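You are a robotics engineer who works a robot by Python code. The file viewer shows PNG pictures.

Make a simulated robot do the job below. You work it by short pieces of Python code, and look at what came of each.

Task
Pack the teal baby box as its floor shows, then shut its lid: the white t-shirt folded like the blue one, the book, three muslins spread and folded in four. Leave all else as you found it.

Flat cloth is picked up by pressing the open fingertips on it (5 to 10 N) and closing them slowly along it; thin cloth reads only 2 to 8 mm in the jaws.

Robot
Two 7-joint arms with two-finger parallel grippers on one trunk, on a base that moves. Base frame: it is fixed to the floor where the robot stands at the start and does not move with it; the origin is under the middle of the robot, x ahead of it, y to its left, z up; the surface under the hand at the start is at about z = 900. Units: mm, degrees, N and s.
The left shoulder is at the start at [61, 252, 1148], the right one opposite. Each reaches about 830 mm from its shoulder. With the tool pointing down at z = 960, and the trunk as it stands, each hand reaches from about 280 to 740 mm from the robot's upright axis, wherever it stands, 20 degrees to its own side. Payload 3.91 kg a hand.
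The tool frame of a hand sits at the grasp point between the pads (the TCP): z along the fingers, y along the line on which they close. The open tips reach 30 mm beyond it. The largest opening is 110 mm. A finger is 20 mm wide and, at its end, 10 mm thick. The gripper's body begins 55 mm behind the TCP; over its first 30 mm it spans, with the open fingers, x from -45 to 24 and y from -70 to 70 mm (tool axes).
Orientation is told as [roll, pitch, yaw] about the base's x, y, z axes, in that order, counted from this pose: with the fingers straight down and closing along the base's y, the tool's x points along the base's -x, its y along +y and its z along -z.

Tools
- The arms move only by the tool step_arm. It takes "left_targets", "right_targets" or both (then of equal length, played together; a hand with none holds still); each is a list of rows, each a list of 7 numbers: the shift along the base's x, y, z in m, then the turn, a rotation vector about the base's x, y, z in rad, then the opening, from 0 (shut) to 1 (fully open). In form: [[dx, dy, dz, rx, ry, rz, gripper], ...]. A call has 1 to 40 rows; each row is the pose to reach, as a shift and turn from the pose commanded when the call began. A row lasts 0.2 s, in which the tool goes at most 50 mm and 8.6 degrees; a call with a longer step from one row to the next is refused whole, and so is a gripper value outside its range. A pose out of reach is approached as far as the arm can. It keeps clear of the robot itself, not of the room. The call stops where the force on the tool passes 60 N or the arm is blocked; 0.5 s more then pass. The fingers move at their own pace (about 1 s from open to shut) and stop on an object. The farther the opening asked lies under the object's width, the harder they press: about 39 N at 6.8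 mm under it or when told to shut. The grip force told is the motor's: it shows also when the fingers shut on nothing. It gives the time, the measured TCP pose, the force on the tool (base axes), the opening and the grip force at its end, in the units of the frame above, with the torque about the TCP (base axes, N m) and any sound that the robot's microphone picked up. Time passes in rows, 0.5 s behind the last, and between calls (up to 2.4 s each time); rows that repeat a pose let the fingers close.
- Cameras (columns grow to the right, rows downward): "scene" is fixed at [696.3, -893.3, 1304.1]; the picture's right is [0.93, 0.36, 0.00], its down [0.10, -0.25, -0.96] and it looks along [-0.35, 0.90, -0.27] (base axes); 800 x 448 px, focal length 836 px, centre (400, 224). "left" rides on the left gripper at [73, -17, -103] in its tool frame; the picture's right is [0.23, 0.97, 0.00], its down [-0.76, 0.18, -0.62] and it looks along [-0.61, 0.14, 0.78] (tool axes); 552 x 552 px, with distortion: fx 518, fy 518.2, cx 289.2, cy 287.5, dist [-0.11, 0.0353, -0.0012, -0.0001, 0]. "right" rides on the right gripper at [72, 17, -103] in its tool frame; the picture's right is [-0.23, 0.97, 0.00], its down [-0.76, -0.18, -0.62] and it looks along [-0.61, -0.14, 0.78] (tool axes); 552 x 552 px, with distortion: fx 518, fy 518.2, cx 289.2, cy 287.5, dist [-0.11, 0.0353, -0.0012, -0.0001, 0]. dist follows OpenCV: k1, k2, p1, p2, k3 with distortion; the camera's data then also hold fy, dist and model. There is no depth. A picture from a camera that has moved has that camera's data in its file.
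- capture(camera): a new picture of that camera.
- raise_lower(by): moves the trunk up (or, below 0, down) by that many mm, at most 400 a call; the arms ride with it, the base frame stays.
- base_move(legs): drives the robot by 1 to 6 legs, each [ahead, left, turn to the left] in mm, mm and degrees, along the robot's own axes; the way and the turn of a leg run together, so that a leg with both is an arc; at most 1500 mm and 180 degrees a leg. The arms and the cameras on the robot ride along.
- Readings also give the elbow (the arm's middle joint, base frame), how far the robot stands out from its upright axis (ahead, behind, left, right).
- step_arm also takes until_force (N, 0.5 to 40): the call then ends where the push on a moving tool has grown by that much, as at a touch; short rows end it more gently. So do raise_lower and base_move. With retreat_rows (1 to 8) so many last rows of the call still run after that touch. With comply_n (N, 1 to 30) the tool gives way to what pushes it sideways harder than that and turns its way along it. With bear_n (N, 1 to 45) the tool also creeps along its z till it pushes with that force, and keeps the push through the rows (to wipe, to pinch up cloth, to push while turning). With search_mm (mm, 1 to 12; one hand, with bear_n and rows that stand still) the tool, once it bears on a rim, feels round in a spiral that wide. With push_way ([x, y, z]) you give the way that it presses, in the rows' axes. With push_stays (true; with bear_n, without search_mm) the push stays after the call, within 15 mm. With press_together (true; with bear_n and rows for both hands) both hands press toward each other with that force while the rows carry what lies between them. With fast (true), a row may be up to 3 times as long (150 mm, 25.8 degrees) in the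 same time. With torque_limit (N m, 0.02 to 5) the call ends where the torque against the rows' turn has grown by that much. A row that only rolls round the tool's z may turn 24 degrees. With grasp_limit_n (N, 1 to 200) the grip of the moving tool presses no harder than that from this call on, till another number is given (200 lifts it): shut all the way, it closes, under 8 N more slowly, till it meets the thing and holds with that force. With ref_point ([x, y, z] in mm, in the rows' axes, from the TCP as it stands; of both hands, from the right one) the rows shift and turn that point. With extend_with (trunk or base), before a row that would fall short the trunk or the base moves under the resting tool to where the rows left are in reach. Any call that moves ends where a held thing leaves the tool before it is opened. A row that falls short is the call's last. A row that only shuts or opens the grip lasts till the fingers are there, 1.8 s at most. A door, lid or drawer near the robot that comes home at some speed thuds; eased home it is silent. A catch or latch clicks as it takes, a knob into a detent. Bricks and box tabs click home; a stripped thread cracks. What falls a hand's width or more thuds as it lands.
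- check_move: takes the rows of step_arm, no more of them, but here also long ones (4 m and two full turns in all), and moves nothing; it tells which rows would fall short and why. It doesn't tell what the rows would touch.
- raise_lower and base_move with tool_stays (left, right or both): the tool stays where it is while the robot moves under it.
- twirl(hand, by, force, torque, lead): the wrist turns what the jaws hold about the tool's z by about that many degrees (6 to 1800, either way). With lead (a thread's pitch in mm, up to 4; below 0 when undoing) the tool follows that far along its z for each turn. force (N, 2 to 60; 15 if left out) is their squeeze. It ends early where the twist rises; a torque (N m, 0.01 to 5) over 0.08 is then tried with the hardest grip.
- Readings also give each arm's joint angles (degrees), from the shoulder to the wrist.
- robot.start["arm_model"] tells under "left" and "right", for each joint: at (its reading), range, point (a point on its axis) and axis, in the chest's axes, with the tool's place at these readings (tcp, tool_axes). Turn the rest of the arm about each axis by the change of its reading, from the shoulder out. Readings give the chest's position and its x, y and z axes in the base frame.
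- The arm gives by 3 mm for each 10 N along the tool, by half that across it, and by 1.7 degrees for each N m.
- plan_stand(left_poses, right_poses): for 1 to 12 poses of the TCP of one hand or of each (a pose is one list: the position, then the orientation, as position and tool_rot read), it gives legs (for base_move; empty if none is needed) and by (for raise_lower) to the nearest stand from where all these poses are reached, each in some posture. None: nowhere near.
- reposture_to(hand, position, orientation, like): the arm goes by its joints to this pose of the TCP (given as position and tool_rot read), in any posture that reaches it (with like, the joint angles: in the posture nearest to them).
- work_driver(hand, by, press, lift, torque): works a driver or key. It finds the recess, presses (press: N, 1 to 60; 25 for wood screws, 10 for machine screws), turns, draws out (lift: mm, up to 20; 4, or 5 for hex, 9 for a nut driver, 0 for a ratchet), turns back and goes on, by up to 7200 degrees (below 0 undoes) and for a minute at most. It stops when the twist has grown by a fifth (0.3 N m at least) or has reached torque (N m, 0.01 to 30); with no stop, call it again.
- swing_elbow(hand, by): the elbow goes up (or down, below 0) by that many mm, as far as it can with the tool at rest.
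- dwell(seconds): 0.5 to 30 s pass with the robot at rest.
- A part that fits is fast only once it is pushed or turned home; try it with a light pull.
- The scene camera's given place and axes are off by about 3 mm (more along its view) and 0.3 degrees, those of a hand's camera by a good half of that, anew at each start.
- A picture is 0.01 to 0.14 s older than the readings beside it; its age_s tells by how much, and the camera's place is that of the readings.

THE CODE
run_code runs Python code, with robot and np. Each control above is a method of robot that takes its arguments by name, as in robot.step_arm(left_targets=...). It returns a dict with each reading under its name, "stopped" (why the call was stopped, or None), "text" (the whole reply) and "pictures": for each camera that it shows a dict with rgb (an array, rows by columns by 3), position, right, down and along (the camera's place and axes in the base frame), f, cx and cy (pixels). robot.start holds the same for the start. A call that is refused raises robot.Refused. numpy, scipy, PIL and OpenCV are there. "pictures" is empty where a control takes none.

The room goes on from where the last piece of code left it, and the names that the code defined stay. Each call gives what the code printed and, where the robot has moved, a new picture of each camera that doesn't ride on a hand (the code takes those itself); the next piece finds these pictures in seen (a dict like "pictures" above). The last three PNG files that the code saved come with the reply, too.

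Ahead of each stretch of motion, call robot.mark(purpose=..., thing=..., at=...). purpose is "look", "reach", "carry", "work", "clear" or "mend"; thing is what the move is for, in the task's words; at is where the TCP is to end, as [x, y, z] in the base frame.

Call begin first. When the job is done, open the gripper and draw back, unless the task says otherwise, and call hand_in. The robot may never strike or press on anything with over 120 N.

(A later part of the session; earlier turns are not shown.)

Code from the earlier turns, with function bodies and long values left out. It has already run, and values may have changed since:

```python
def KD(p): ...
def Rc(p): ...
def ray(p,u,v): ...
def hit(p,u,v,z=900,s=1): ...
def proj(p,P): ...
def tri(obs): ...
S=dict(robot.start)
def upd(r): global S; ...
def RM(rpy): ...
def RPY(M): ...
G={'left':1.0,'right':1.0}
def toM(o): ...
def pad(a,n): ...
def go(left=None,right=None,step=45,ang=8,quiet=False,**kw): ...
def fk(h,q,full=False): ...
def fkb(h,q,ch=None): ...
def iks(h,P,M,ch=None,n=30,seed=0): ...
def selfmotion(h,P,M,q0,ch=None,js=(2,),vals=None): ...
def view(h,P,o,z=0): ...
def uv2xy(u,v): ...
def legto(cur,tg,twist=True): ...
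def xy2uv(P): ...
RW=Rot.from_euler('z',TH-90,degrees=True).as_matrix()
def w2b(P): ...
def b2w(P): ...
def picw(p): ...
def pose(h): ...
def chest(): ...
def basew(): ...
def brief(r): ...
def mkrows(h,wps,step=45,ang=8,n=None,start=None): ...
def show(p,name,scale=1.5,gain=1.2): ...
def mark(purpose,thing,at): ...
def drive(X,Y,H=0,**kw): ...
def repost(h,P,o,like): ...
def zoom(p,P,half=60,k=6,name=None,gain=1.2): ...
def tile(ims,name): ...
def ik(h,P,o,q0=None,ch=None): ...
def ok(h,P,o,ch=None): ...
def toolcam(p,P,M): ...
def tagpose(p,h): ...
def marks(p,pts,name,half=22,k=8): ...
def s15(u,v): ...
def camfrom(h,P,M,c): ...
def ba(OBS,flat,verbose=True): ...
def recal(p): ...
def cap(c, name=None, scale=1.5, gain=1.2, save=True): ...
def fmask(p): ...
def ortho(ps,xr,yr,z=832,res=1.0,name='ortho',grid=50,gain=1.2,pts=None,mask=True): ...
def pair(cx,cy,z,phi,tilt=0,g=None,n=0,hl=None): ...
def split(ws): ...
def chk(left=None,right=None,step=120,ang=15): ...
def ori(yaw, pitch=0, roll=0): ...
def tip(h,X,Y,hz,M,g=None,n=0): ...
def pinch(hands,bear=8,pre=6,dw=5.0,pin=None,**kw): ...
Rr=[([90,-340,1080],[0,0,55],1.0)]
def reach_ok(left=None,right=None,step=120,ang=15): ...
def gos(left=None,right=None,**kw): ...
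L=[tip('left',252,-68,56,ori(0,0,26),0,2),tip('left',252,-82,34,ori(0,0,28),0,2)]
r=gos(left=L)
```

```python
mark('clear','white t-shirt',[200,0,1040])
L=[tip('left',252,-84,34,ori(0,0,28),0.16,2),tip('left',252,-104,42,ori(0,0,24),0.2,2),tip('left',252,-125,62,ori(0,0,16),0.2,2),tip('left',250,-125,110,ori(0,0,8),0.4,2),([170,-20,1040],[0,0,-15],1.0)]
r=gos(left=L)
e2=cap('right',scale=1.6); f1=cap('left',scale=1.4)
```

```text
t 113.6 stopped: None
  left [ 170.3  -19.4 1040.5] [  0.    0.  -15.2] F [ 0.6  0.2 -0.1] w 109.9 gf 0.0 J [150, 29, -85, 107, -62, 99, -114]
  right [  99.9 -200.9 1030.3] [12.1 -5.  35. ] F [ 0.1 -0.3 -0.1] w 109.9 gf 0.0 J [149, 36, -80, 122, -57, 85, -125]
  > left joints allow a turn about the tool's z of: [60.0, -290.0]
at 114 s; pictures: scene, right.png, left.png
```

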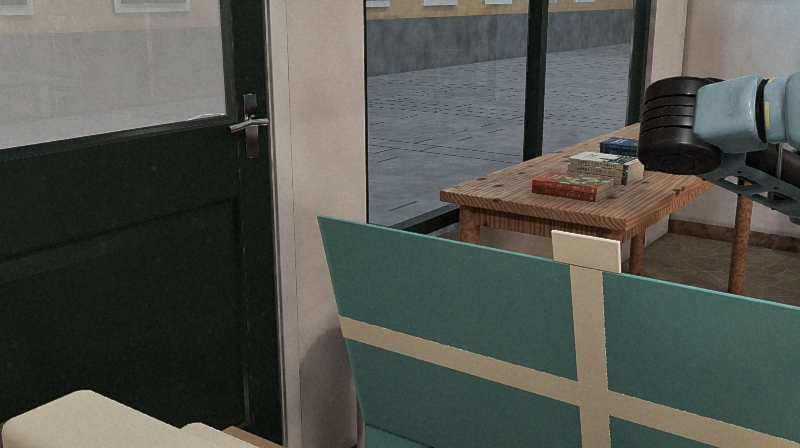

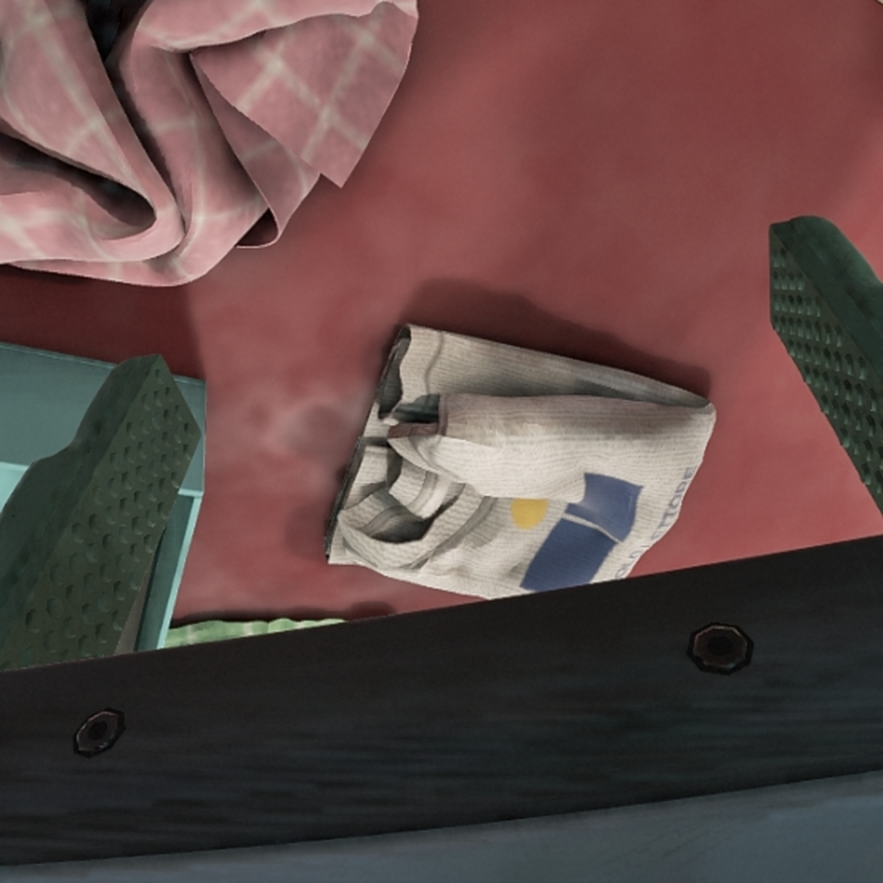

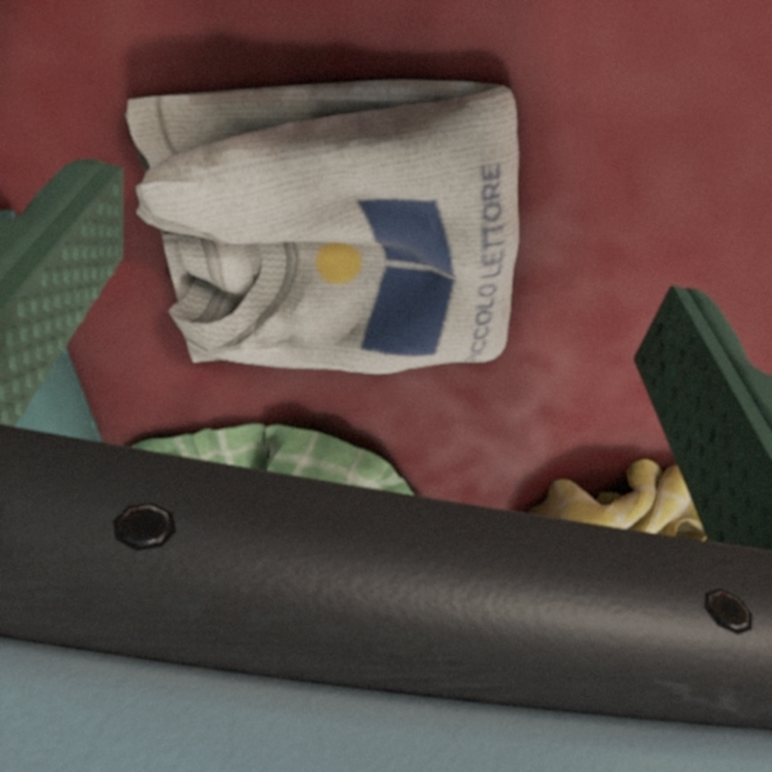

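```python
def T2(pa,A,sa,pb,B,sb):
    X,e=tri([(pa,(A[0]+.5)/sa-.5,(A[1]+.5)/sa-.5),(pb,(B[0]+.5)/sb-.5,(B[1]+.5)/sb-.5)]); return X.round(1),e
for n,A,B in [('sun',(339,262),(526,511)),('hem near',(128,100),(409,326)),('book near top',(359,200),(584,474)),('book near bot',(436,201),(643,487)),('shoulder tip',(137,212),(388,432)),('far shoulder',(192,361),(330,562)),('collar tip far',(170,311),(338,517)),('fold corner',(512,92),(714,408)),('pleat end',(215,241),(470,490))]:
    print(n,T2(f1,A,1.4,e2,B,1.6))
_=ortho(f1,(150,370),(-190,70),z=852,res=0.3,grid=20)
```

```text
sun (array([257.7, -54.7, 853.4]), [1.2, 1.2])
hem near (array([ 185.9, -139.4,  834.3]), [0.5, 0.5])
book near top (array([224.5, -42.4, 861.3]), [1.0, 1.0])
book near bot (array([224. , -10.5, 864.7]), [0.5, 0.5])
shoulder tip (array([ 226. , -138.7,  856.7]), [0.4, 0.4])
far shoulder (array([ 313.6, -136.5,  848.1]), [0.3, 0.3])
collar tip far (array([ 284.2, -141.2,  847.1]), [0.7, 0.7])
fold corner (array([187.3,  21.5, 840.9]), [0.3, 0.3])
pleat end (array([ 233.1, -101.5,  875.8]), [0.8, 0.8])
at 114 s; pictures: ortho.png
```

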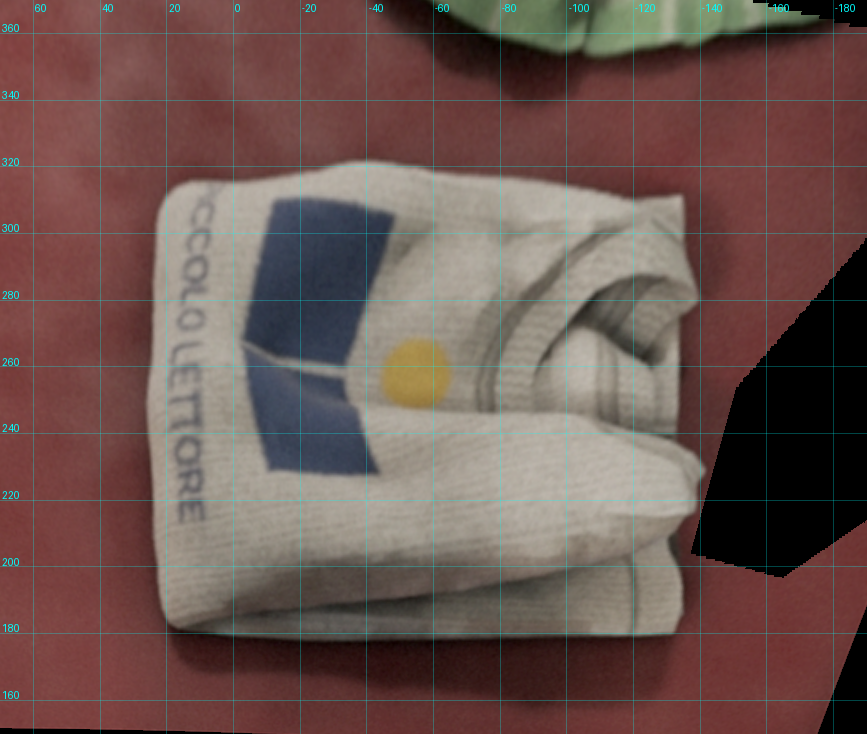

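```python
mark('mend','white t-shirt',[220,-115,880])
Mr=ori(-90)
r=gos(right=[tip('right',219,-115,85,Mr,0.5),tip('right',219,-115,55,Mr,0.5,1)],left=[([150,130,1050],[0,0,-45],1.0)])
e2=cap('right',scale=1.2); f1=cap('left',scale=1.2)
```

```text
t 117.4 stopped: None
  left [ 150.1  129.3 1050.1] [ -0.1   0.1 -45. ] F [0.3 0.2 0. ] w 109.9 gf 0.1 J [146, 53, -77, 116, -62, 110, -155]
  right [ 218.5 -115.2  908.5] [ -0.2   0.2 -90.1] F [ 0.1 -0.6  0.2] w 55.1 gf 0.0 J [149, 11, -108, 96, -65, 75, -11]
  > left joints allow a turn about the tool's z of: [20.0, -330.0]
  > right joints allow a turn about the tool's z of: [200.0, -160.0]
at 117 s; pictures: scene, right.png, left.png
```

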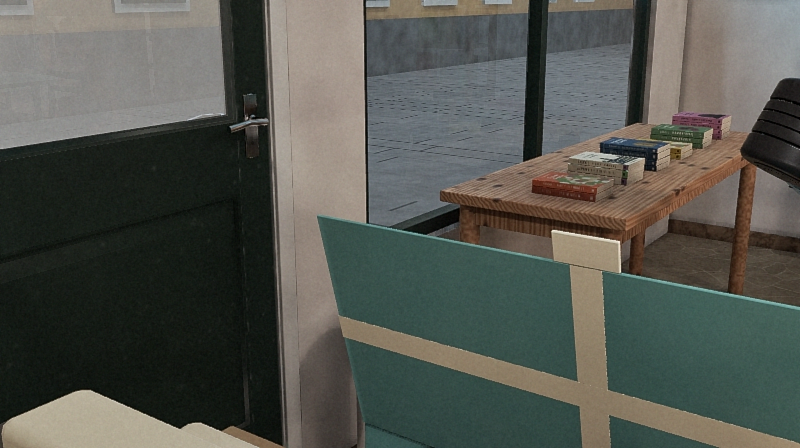

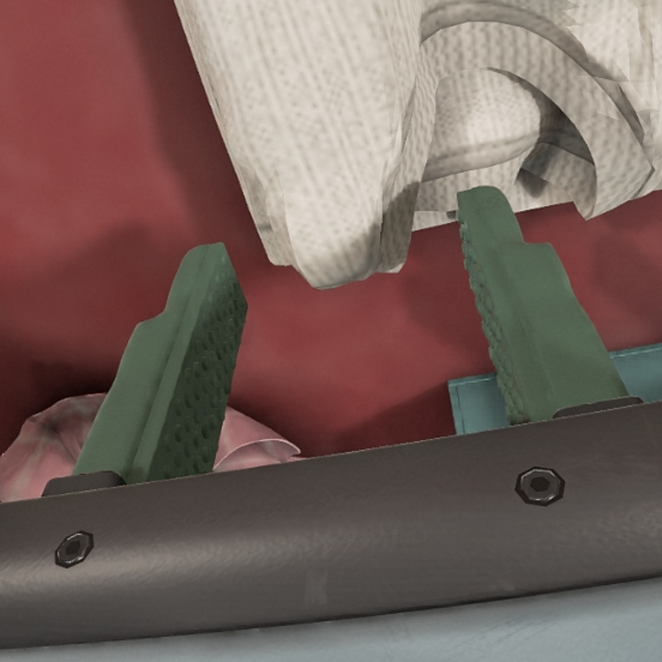

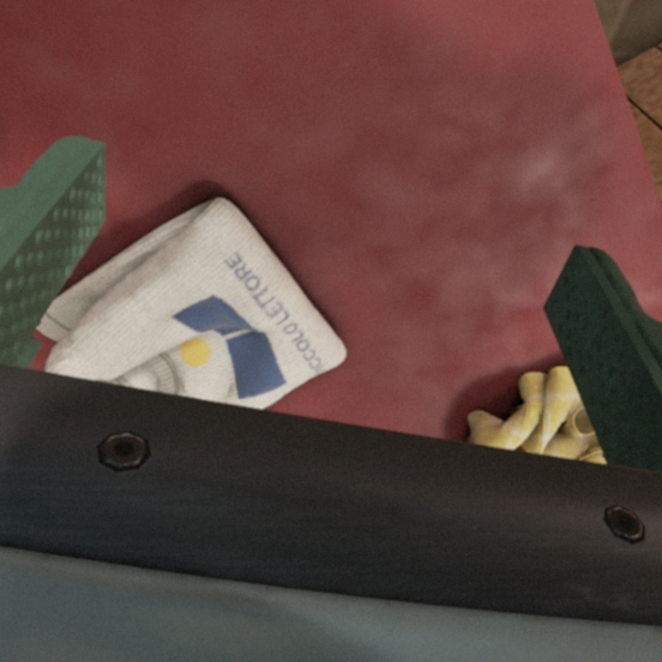

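```python
r=gos(right=[tip('right',220,-113,33,Mr,0.5,2),tip('right',220,-113,33,Mr,0.0,1),tip('right',220,-113,33,Mr,0.0,1),tip('right',207,-113,32,ori(-90,-8),0,2),tip('right',196,-113,24,ori(-90,-20),0,2)],grasp_limit_n=15)
e2=cap('right',scale=1.2); f1=cap('left',scale=1.2)
```

```text
t 122.1 stopped: None
  left [ 150.   129.6 1050.1] [ -0.2   0.1 -45. ] F [0.1 0.3 0. ] w 109.9 gf 0.1 J [146, 53, -77, 116, -62, 110, -155]
  right [ 185.3 -111.8  877. ] [ 20.2  -0.3 -90. ] F [ 0.6 -0.8 -0.2] w 4.1 gf 16.4 J [153, 8, -112, 115, -90, 67, 15]
  > right joints allow a turn about the tool's z of: [150.0, -180.0]
at 122 s; pictures: scene, right.png, left.png
```

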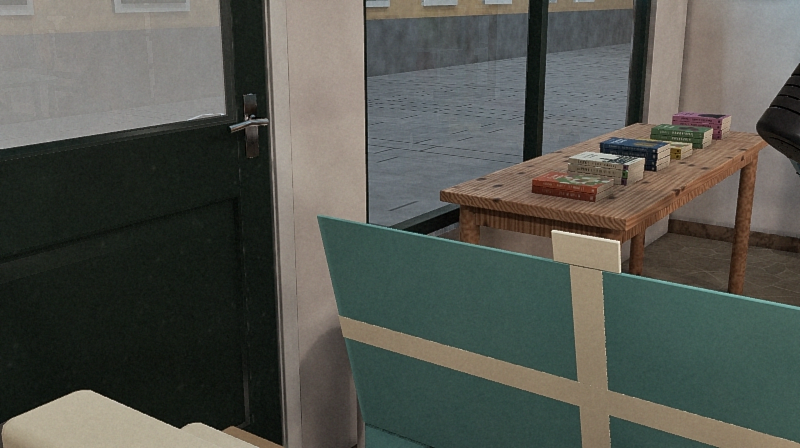

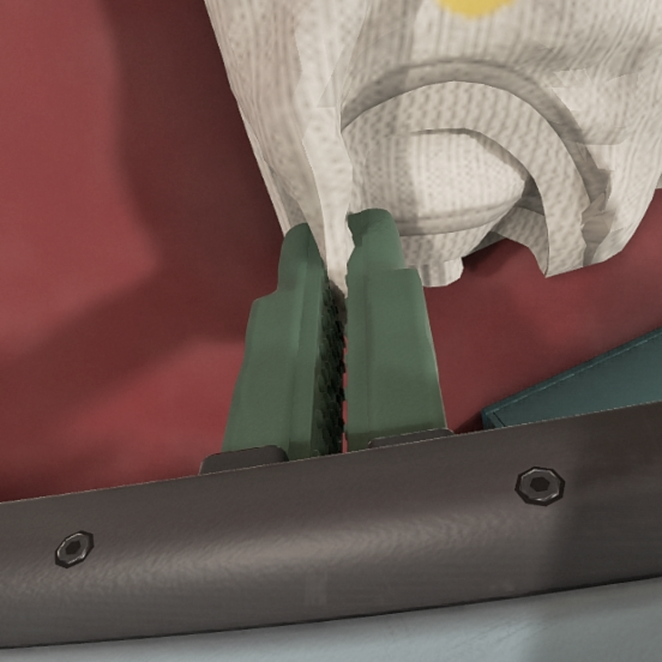

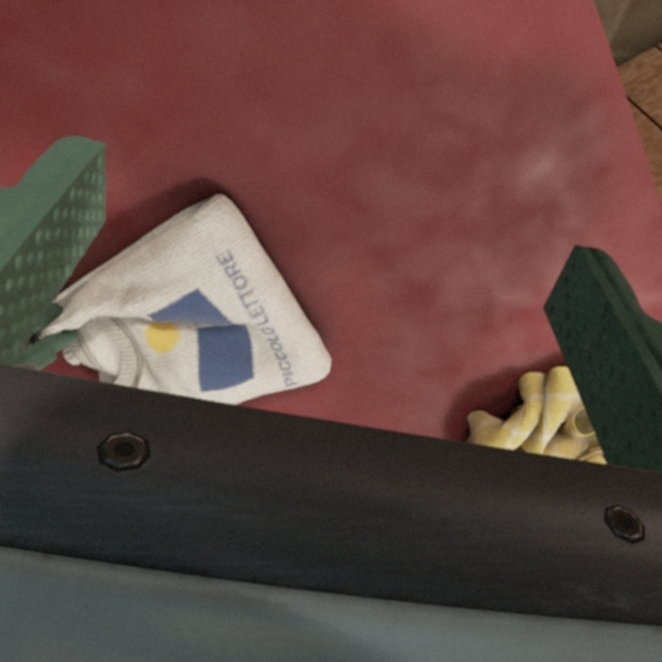

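```python
tile([ortho(f1,(140,360),(-190,60),z=852,res=0.4,grid=20,name=None),ortho(e2,(140,360),(-190,60),z=848,res=0.4,grid=20,name=None,mask=False)],'o')
```

```text
at 122 s; pictures: o.png
```

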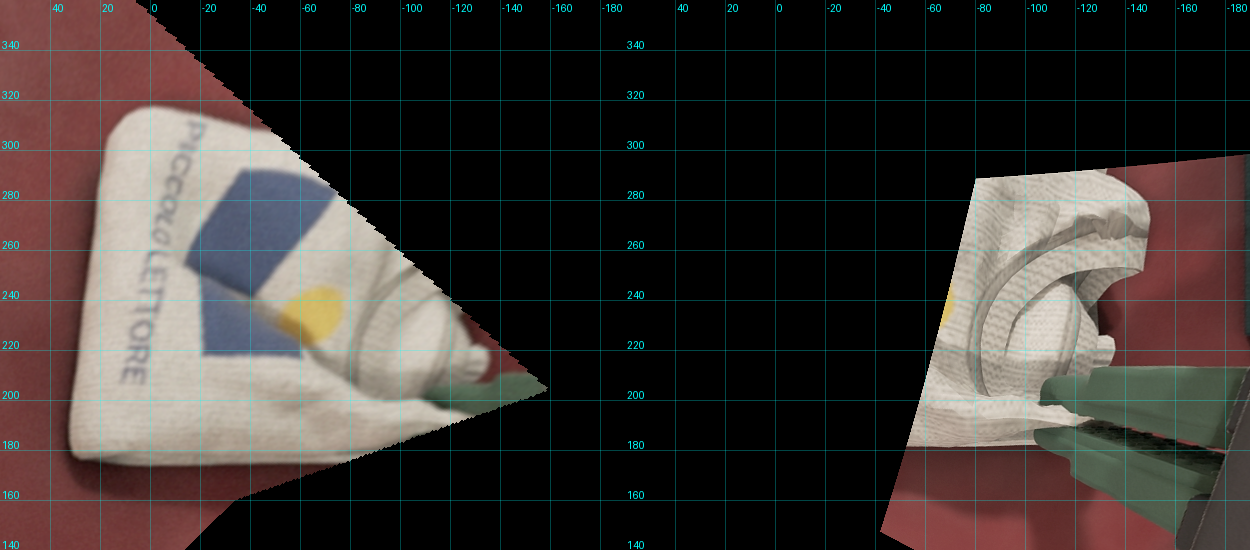

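```python
Mq=ori(-90,-20)
r=gos(right=[tip('right',196,-113,24,Mq,0.14,2),tip('right',178,-113,32,Mq,0.18,2),tip('right',160,-113,50,ori(-90,-12),0.25,2),tip('right',165,-110,110,ori(-75,0),0.5,2),([160,-70,1030],[0,0,10],1.0)])
e2=cap('right',scale=1.4); f1=cap('left',scale=1.2)
_=ortho(e2,(120,360),(-200,70),z=850,res=0.35,grid=20)
```

```text
t 126.7 stopped: None
  left [ 150.1  129.3 1050. ] [ -0.1   0.1 -45. ] F [0.3 0.1 0. ] w 109.9 gf 0.0 J [146, 53, -77, 116, -62, 110, -155]
  right [ 160.4  -70.6 1029.5] [-0.   0.1 10.1] F [ 0.3 -0.7  0. ] w 109.9 gf 0.0 J [146, 5, -82, 92, -66, 98, -100]
  > right joints allow a turn about the tool's z of: [280.0, -70.0]
at 127 s; pictures: scene, right.png, left.png, ortho.png
```

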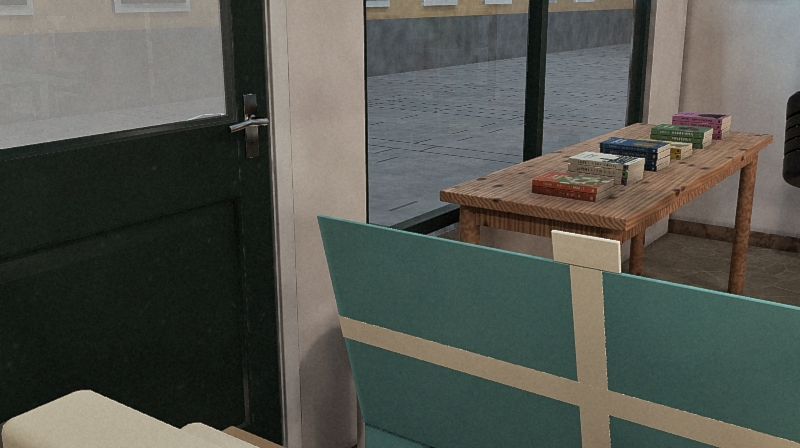

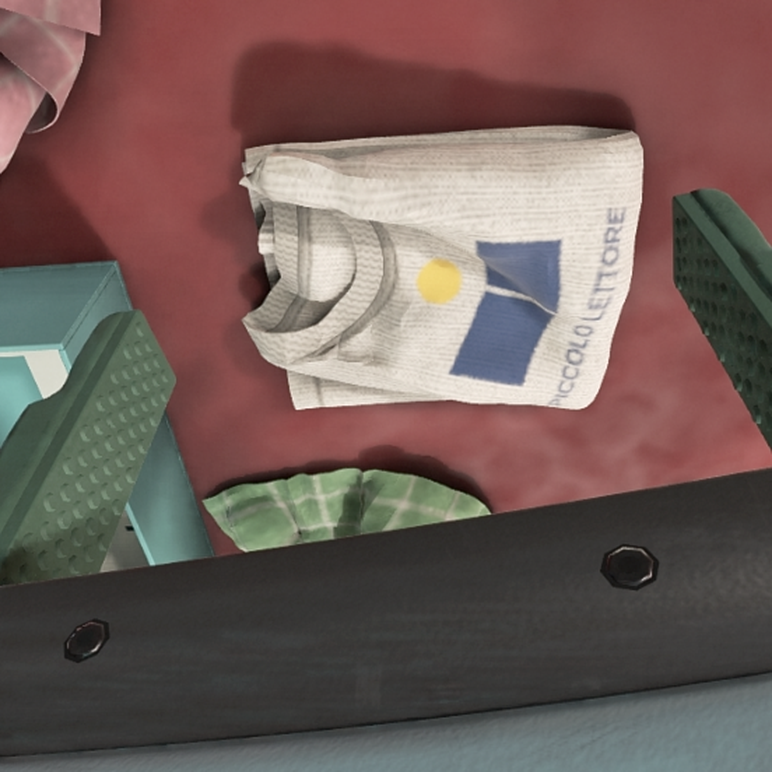

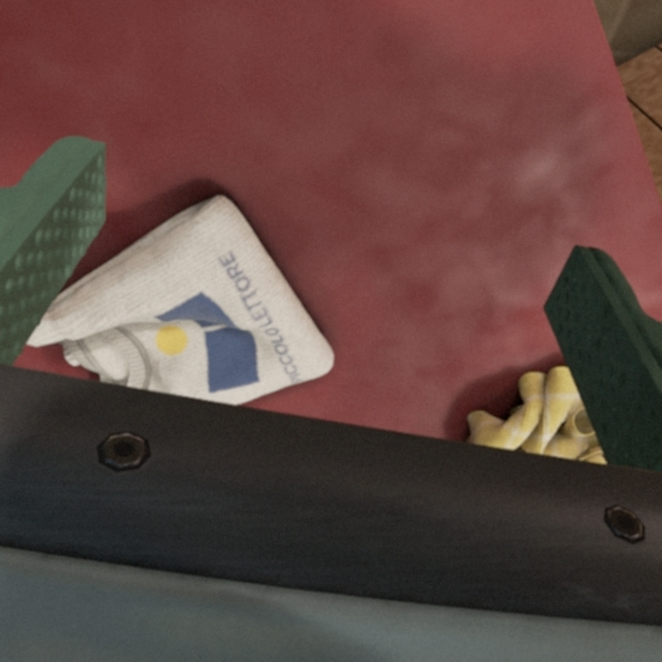

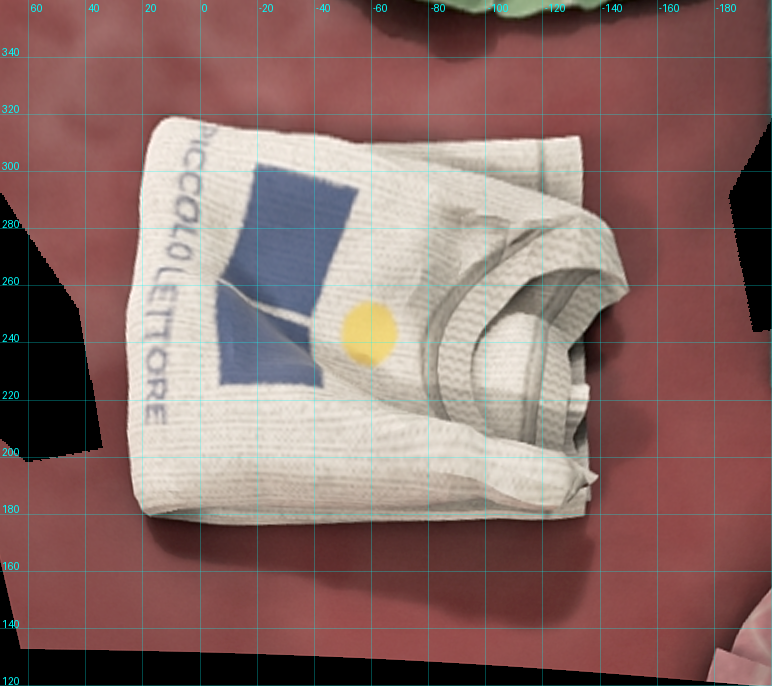

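```python
mark('mend','white t-shirt',[272,-122,870])
r=gos(right=[tip('right',272,-121,70,Mr,0.38),tip('right',272,-121,40,Mr,0.38,1),tip('right',272,-121,15,Mr,0.38,3)])
e2=cap('right',scale=1.2)
```

```text
t 130.5 stopped: None
  left [ 150.1  129.3 1050. ] [ -0.2   0.1 -45. ] F [0.2 0.1 0. ] w 109.9 gf 0.1 J [146, 53, -77, 116, -62, 110, -155]
  right [ 272.4 -121.1  869. ] [ -0.3  -0.2 -90.3] F [ 0.2 -0.6  0.4] w 42.2 gf 0.0 J [139, 10, -105, 85, -73, 79, -18]
  > right joints allow a turn about the tool's z of: [210.0, -150.0]
at 131 s; pictures: scene, right.png
```

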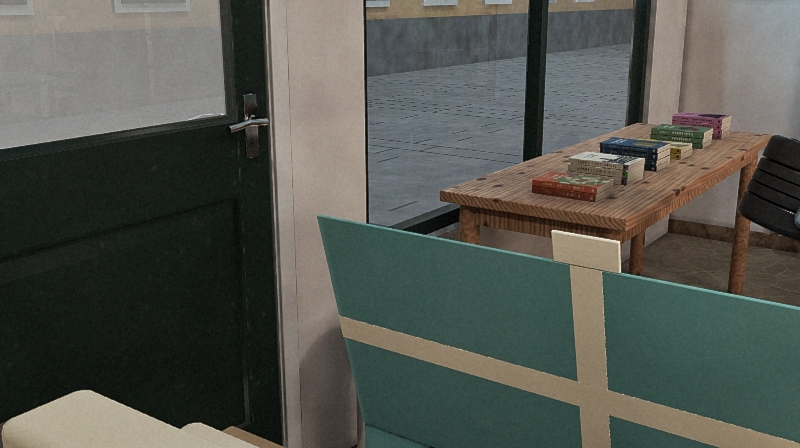

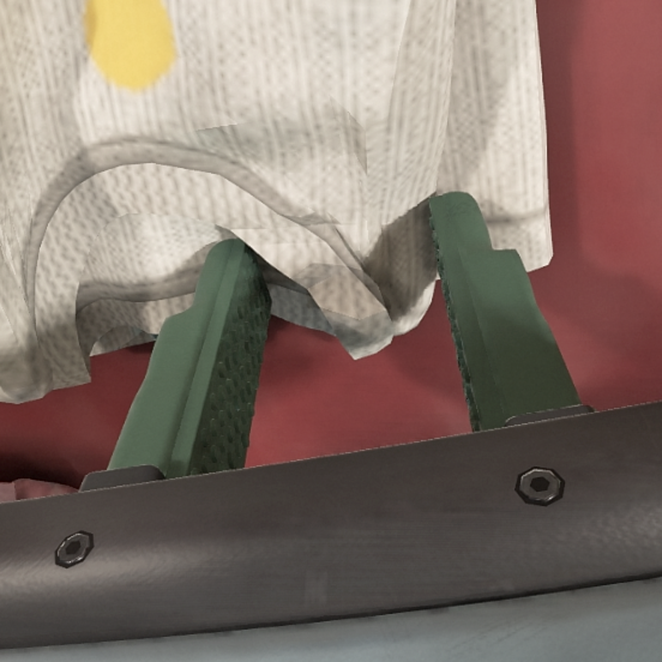

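```python
r=gos(right=[tip('right',286,-121,15,Mr,0.12,4),tip('right',286,-121,15,Mr,0.0,1),tip('right',286,-121,15,Mr,0.0,1),tip('right',296,-119,24,ori(-90,6),0,2),tip('right',307,-117,20,ori(-90,14),0,2)],grasp_limit_n=15)
e2=cap('right',scale=1.2); f1=cap('left',scale=1.2)
```

```text
t 134.5 stopped: None
  left [ 150.1  129.2 1050.1] [ -0.1   0.1 -45. ] F [0.2 0.1 0.1] w 109.9 gf 0.0 J [146, 53, -77, 116, -62, 110, -155]
  right [ 313.7 -116.7  873. ] [-13.6   0.2 -89.9] F [-0.1 -0.4  0.2] w 3.7 gf 17.3 J [133, 1, -102, 57, -64, 92, -36]
  > right joints allow a turn about the tool's z of: [220.0, -130.0]
at 136 s; pictures: scene, right.png, left.png
```

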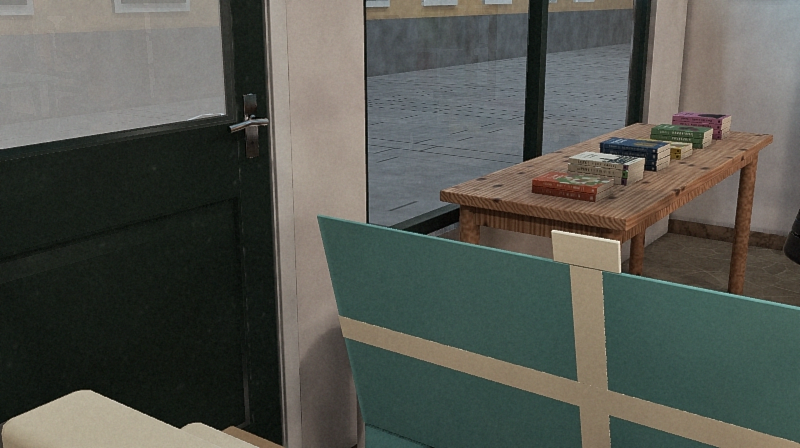

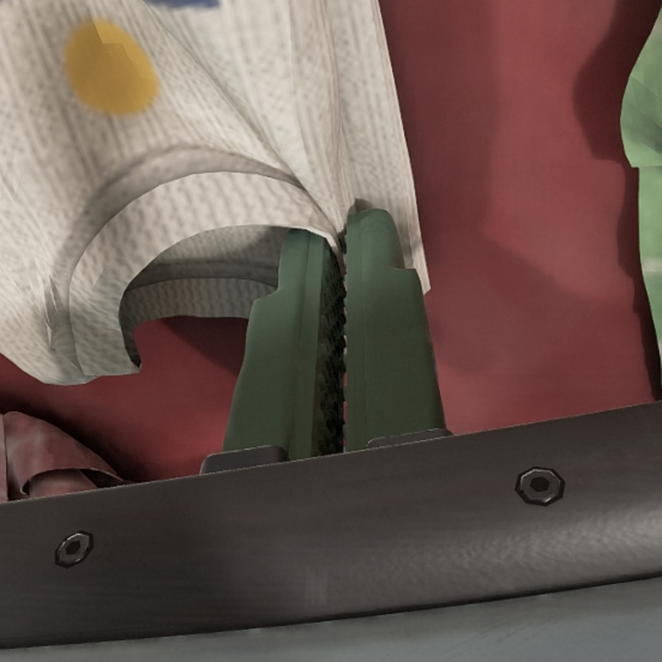

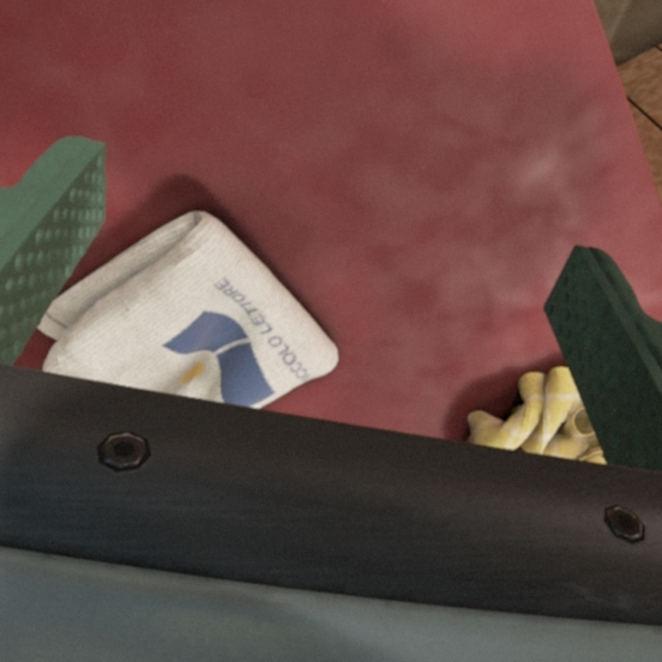

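```python
tile([ortho(f1,(140,360),(-190,60),z=852,res=0.4,grid=20,name=None),ortho(e2,(140,360),(-190,60),z=852,res=0.4,grid=20,name=None,mask=False)],'o')
print(T2(f1,(193,373),1.2,e2,(112,66),1.2), T2(f1,(50,368),1.2,e2,(50,382),1.2))
```

```text
(array([268.1, -66.1, 852.6]), [1.6, 1.6]) (array([ 210.2, -142.6,  862.3]), [2.2, 2.2])
at 136 s; pictures: o.png
```

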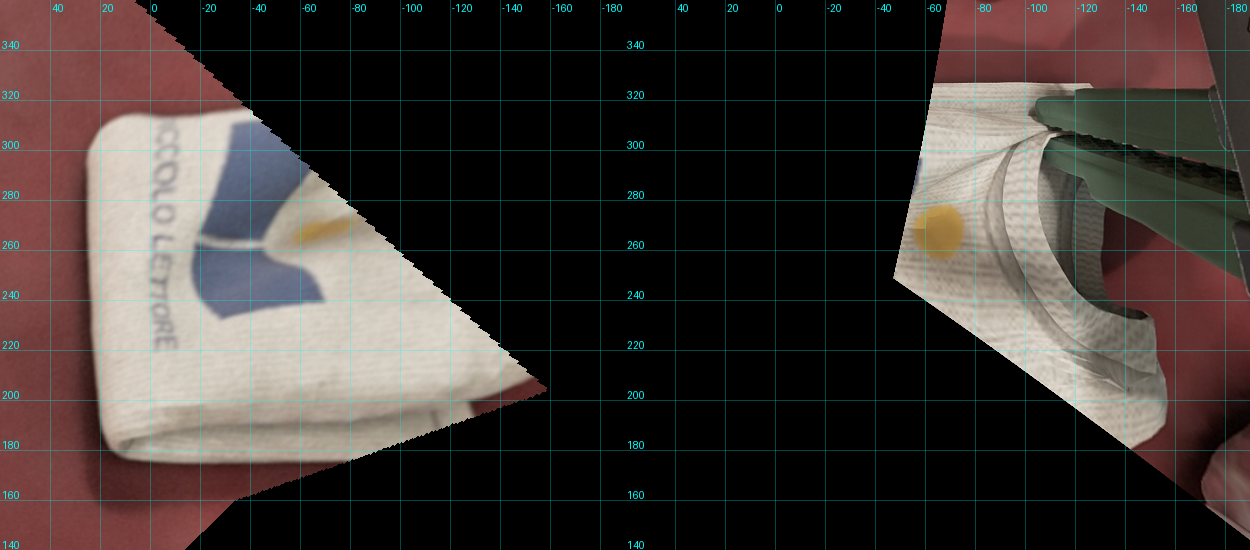

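```python
Mq=ori(-90,14)
r=gos(right=[tip('right',300,-117,19,Mq,0,1),tip('right',300,-117,19,Mq,0.14,2),tip('right',312,-117,34,Mq,0.2,2),tip('right',316,-117,60,ori(-90,8),0.25,2),tip('right',280,-110,120,ori(-70,0),0.5,2),([160,-70,1030],[0,0,10],1.0)])
e2=cap('right',scale=1.4); f1=cap('left',scale=1.2)
_=ortho(e2,(120,360),(-200,70),z=850,res=0.35,grid=20)
```

```text
t 143.9 stopped: None
  left [ 150.2  129.5 1050. ] [ -0.2   0.1 -45. ] F [0.3 0.1 0.2] w 109.9 gf 0.0 J [147, 53, -78, 116, -62, 109, -155]
  right [ 160.7  -70.2 1030.5] [-0.4 -0.1 10.1] F [ 0.3 -0.7  0.2] w 109.9 gf 0.1 J [147, 5, -83, 92, -65, 97, -100]
  > right joints allow a turn about the tool's z of: [280.0, -70.0]
at 144 s; pictures: scene, right.png, left.png, ortho.png
```

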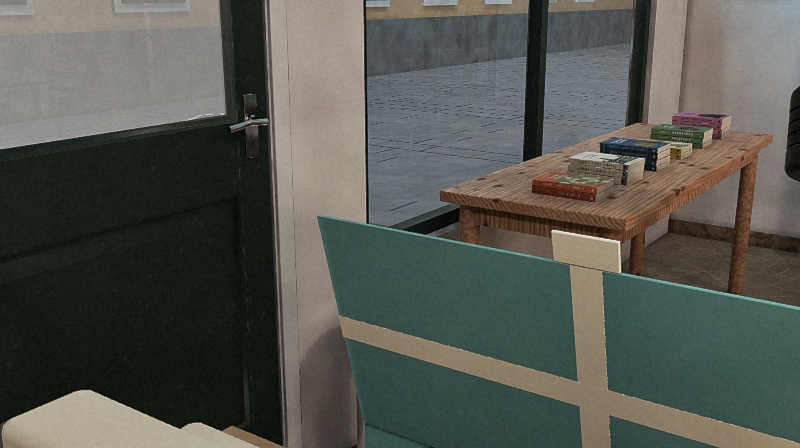

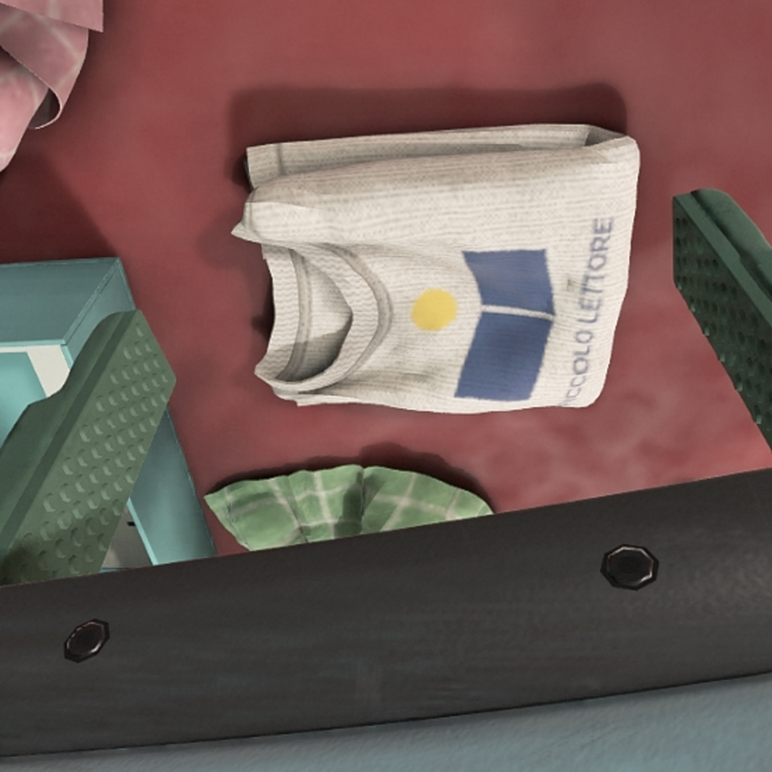

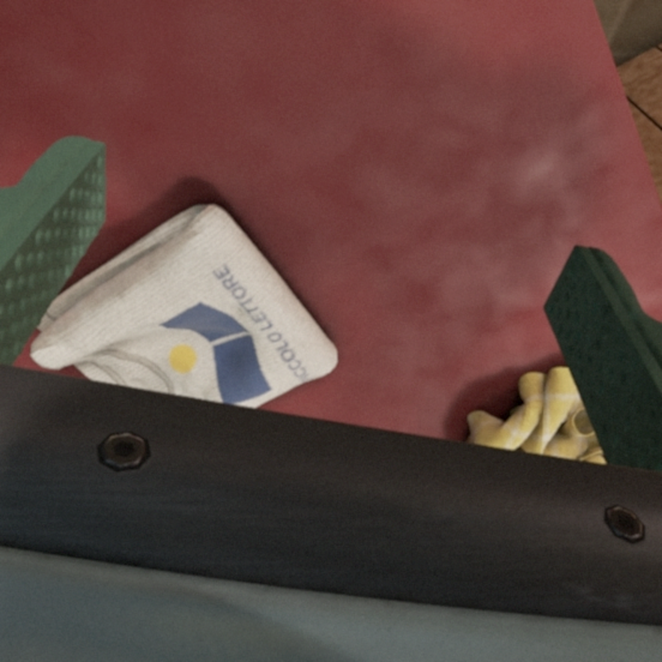

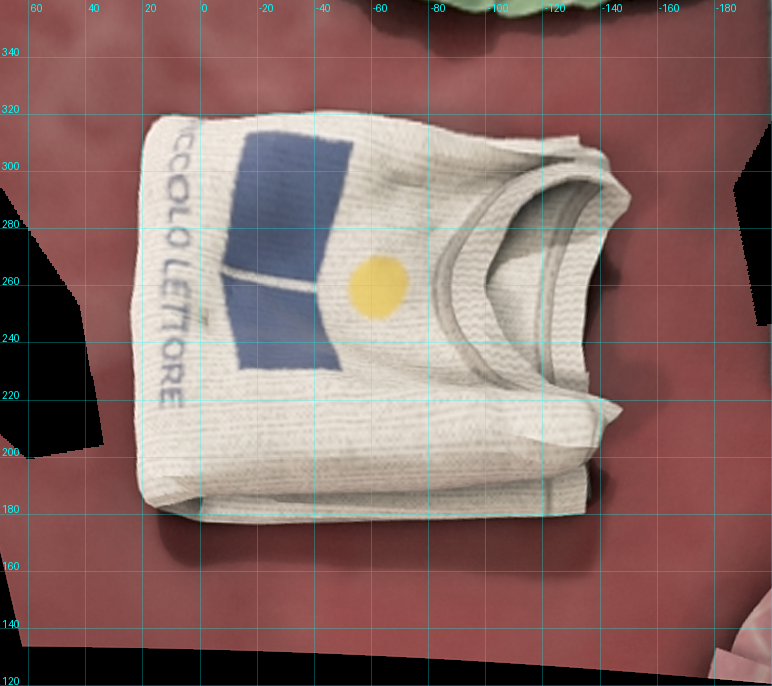

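```python
mark('reach','white t-shirt',[249,-58,862])
r=gos(right=[tip('right',249,-58,70,Mr,0.6),tip('right',249,-58,18,Mr,0.6,3)])
m0=np.array(S['right_moment']); f0=np.array(S['right_force'])
r=upd(robot.step_arm(right_targets=[[0,0,0,0,0,0,0.6]]*8,bear_n=12)); brief(r)
print('moment W',RW.T@(np.array(S['right_moment'])-m0),'force',RW.T@(np.array(S['right_force'])-f0))
e2=cap('right',scale=1.2)
```

```text
t 147.5 stopped: None
  left [ 150.2  129.4 1050.1] [ -0.2   0.1 -45. ] F [0.  0.3 0.2] w 109.9 gf 0.1 J [147, 53, -78, 116, -62, 109, -155]
  right [249.1 -58.2 871.3] [  0.4   0.1 -90. ] F [ 0.2 -0.5  1.1] w 66.2 gf 0.1 J [141, 0, -106, 81, -70, 77, -13]
  > right joints allow a turn about the tool's z of: [200.0, -160.0]
t 149.6 stopped: None
  left [ 149.6  129.3 1050.2] [ -0.1   0.1 -45. ] F [0.1 0.2 0.2] w 109.9 gf 0.1 J [147, 53, -78, 116, -62, 109, -155]
  right [248.9 -58.3 863.7] [  0.3   0.2 -90. ] F [ 0.3 -1.  11.4] w 66.2 gf 0.3 J [140, 0, -107, 81, -71, 76, -13]
  > left_mean force: [0.13, -0.22, 0.13]
  > right_mean force: [-0.72, -0.15, 7.02]
  > right joints allow a turn about the tool's z of: [200.0, -160.0]
moment W [-0.00100117  0.12368912  0.        ] force [ 0.02837524 -0.50911182 10.3       ]
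at 150 s; pictures: scene, right.png
```

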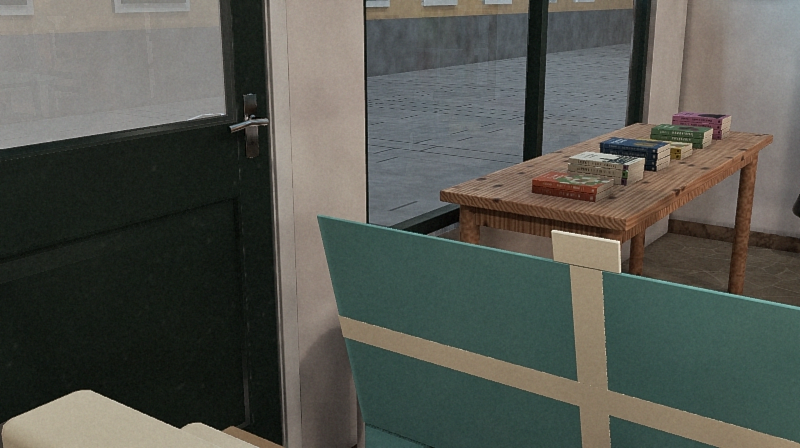

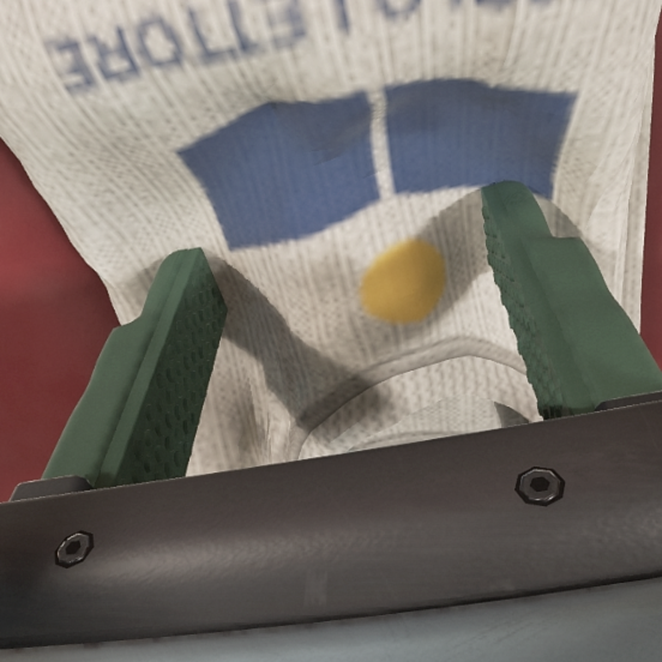

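```python
mark('carry','white t-shirt',[335,-298,870])
r=pinch(['right'],bear=12,pre=1,dw=6,grasp_limit_n=25)
P,M=pose('right')
r=gos(right=[(P+[0,0,20],None,0,2),(P+[0,0,60],None,0,2)])
e2=cap('right',scale=1.2); f1=cap('left',scale=1.4)
```

```text
t 154.3 stopped: None
  left [ 149.3  129.2 1050. ] [ -0.1   0.  -45. ] F [0.1 0.1 0.1] w 109.9 gf 0.0 J [147, 53, -78, 116, -62, 109, -155]
  right [249.1 -58.1 862.5] [  0.5   0.3 -90.2] F [ 1.3  0.2 12.9] w 10.0 gf 22.6 J [140, 0, -106, 81, -71, 76, -13]
  > left_mean force: [0.11, -0.23, 0.13]
  > right_mean force: [-0.77, -0.32, 11.85]
  > right joints allow a turn about the tool's z of: [200.0, -160.0]
t 156.3 stopped: None
  left [ 150.3  129.4 1049.9] [ -0.2   0.1 -45. ] F [0.4 0.1 0.2] w 109.9 gf 0.0 J [147, 53, -78, 116, -62, 109, -155]
  right [249.  -58.6 917.5] [  0.1   0.4 -90.1] F [ 0.  -0.5  0.1] w 9.2 gf 23.6 J [144, 1, -102, 80, -67, 81, -15]
  > right joints allow a turn about the tool's z of: [200.0, -160.0]
at 156 s; pictures: scene, right.png, left.png
```

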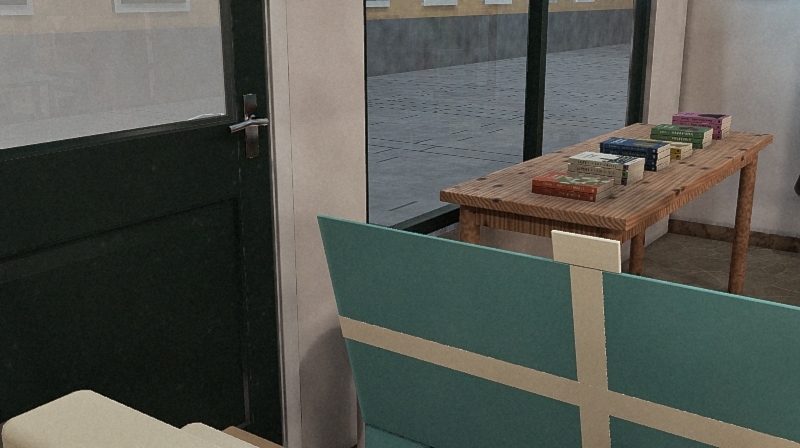

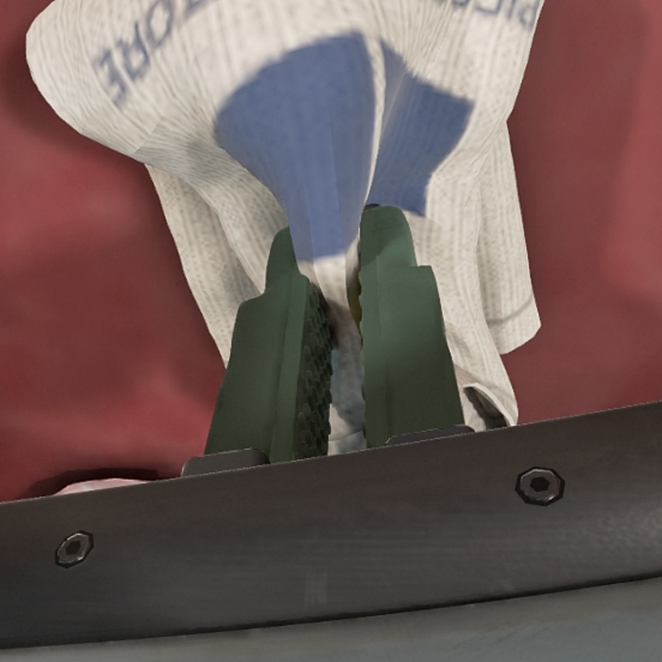

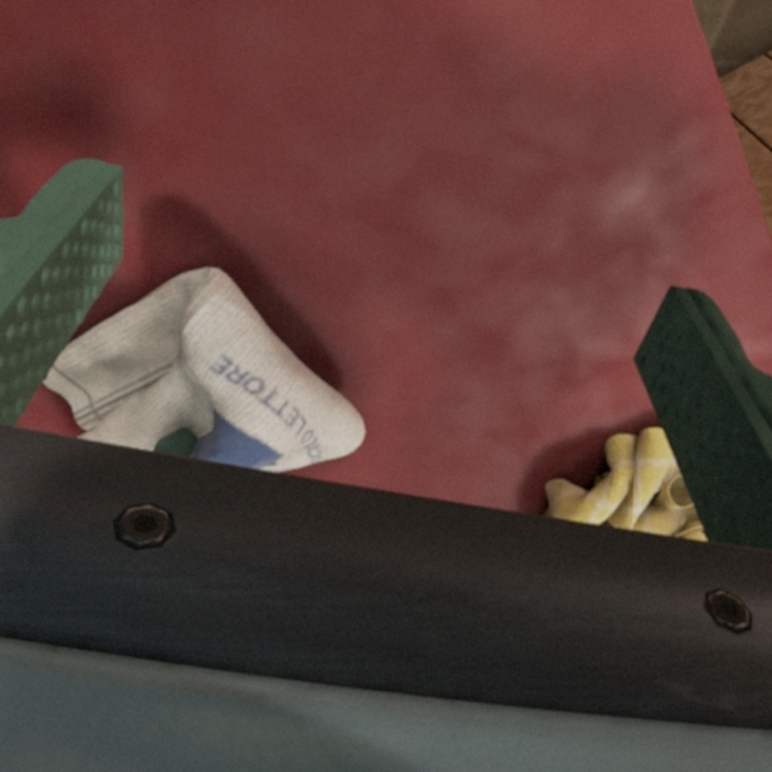

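```python
mark('mend','white t-shirt',[249,-58,865])
r=gos(right=[tip('right',249,-58,35,Mr,0,2),tip('right',249,-58,14,Mr,0,2)],quiet=True)
rows=[[0,0,0,0,0,0,0.0]]*3+[[0,0,0,0,0,0,w/110] for w in (18,26,34,42,50,58,66,72)]
r=upd(robot.step_arm(right_targets=rows,bear_n=6)); G['right']=72/110; brief(r)
r=gos(right=[tip('right',249,-58,70,Mr,None,2),tip('right',265,-45,150,ori(-130),0.8),tip('right',280,-40,180,ori(-179.5),1.0)])
e2=cap('right',scale=1.4); f1=cap('left',scale=1.2)
_=ortho(e2,(120,360),(-200,70),z=850,res=0.35,grid=20)
```

```text
t 165.3 stopped: None
  left [ 150.1  129.3 1049.8] [ -0.2   0.1 -45. ] F [0.1 0.1 0.2] w 109.9 gf 0.1 J [147, 53, -78, 116, -62, 109, -155]
  right [249.2 -57.8 863.9] [  0.1  -0.2 -90.2] F [ 1.4 -0.6  4.7] w 71.4 gf 0.0 J [140, 0, -106, 80, -71, 77, -13]
  > left_mean force: [0.13, -0.2, 0.13]
  > right_mean force: [-0.14, 0.23, 2.75]
  > right joints allow a turn about the tool's z of: [200.0, -160.0]
t 168.9 stopped: None
  left [ 150.2  129.4 1049.8] [ -0.2   0.1 -45. ] F [0.  0.  0.2] w 109.9 gf 0.1 J [147, 53, -78, 116, -62, 109, -155]
  right [ 279.7  -40.4 1032. ] [-1.000e-01 -4.000e-01 -1.791e+02] F [ 0.1 -0.6  0.4] w 109.5 gf 0.0 J [156, -8, -107, 56, -51, 91, 59]
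  > right joints allow a turn about the tool's z of: [100.0, -230.0]
at 169 s; pictures: scene, right.png, left.png, ortho.png
```

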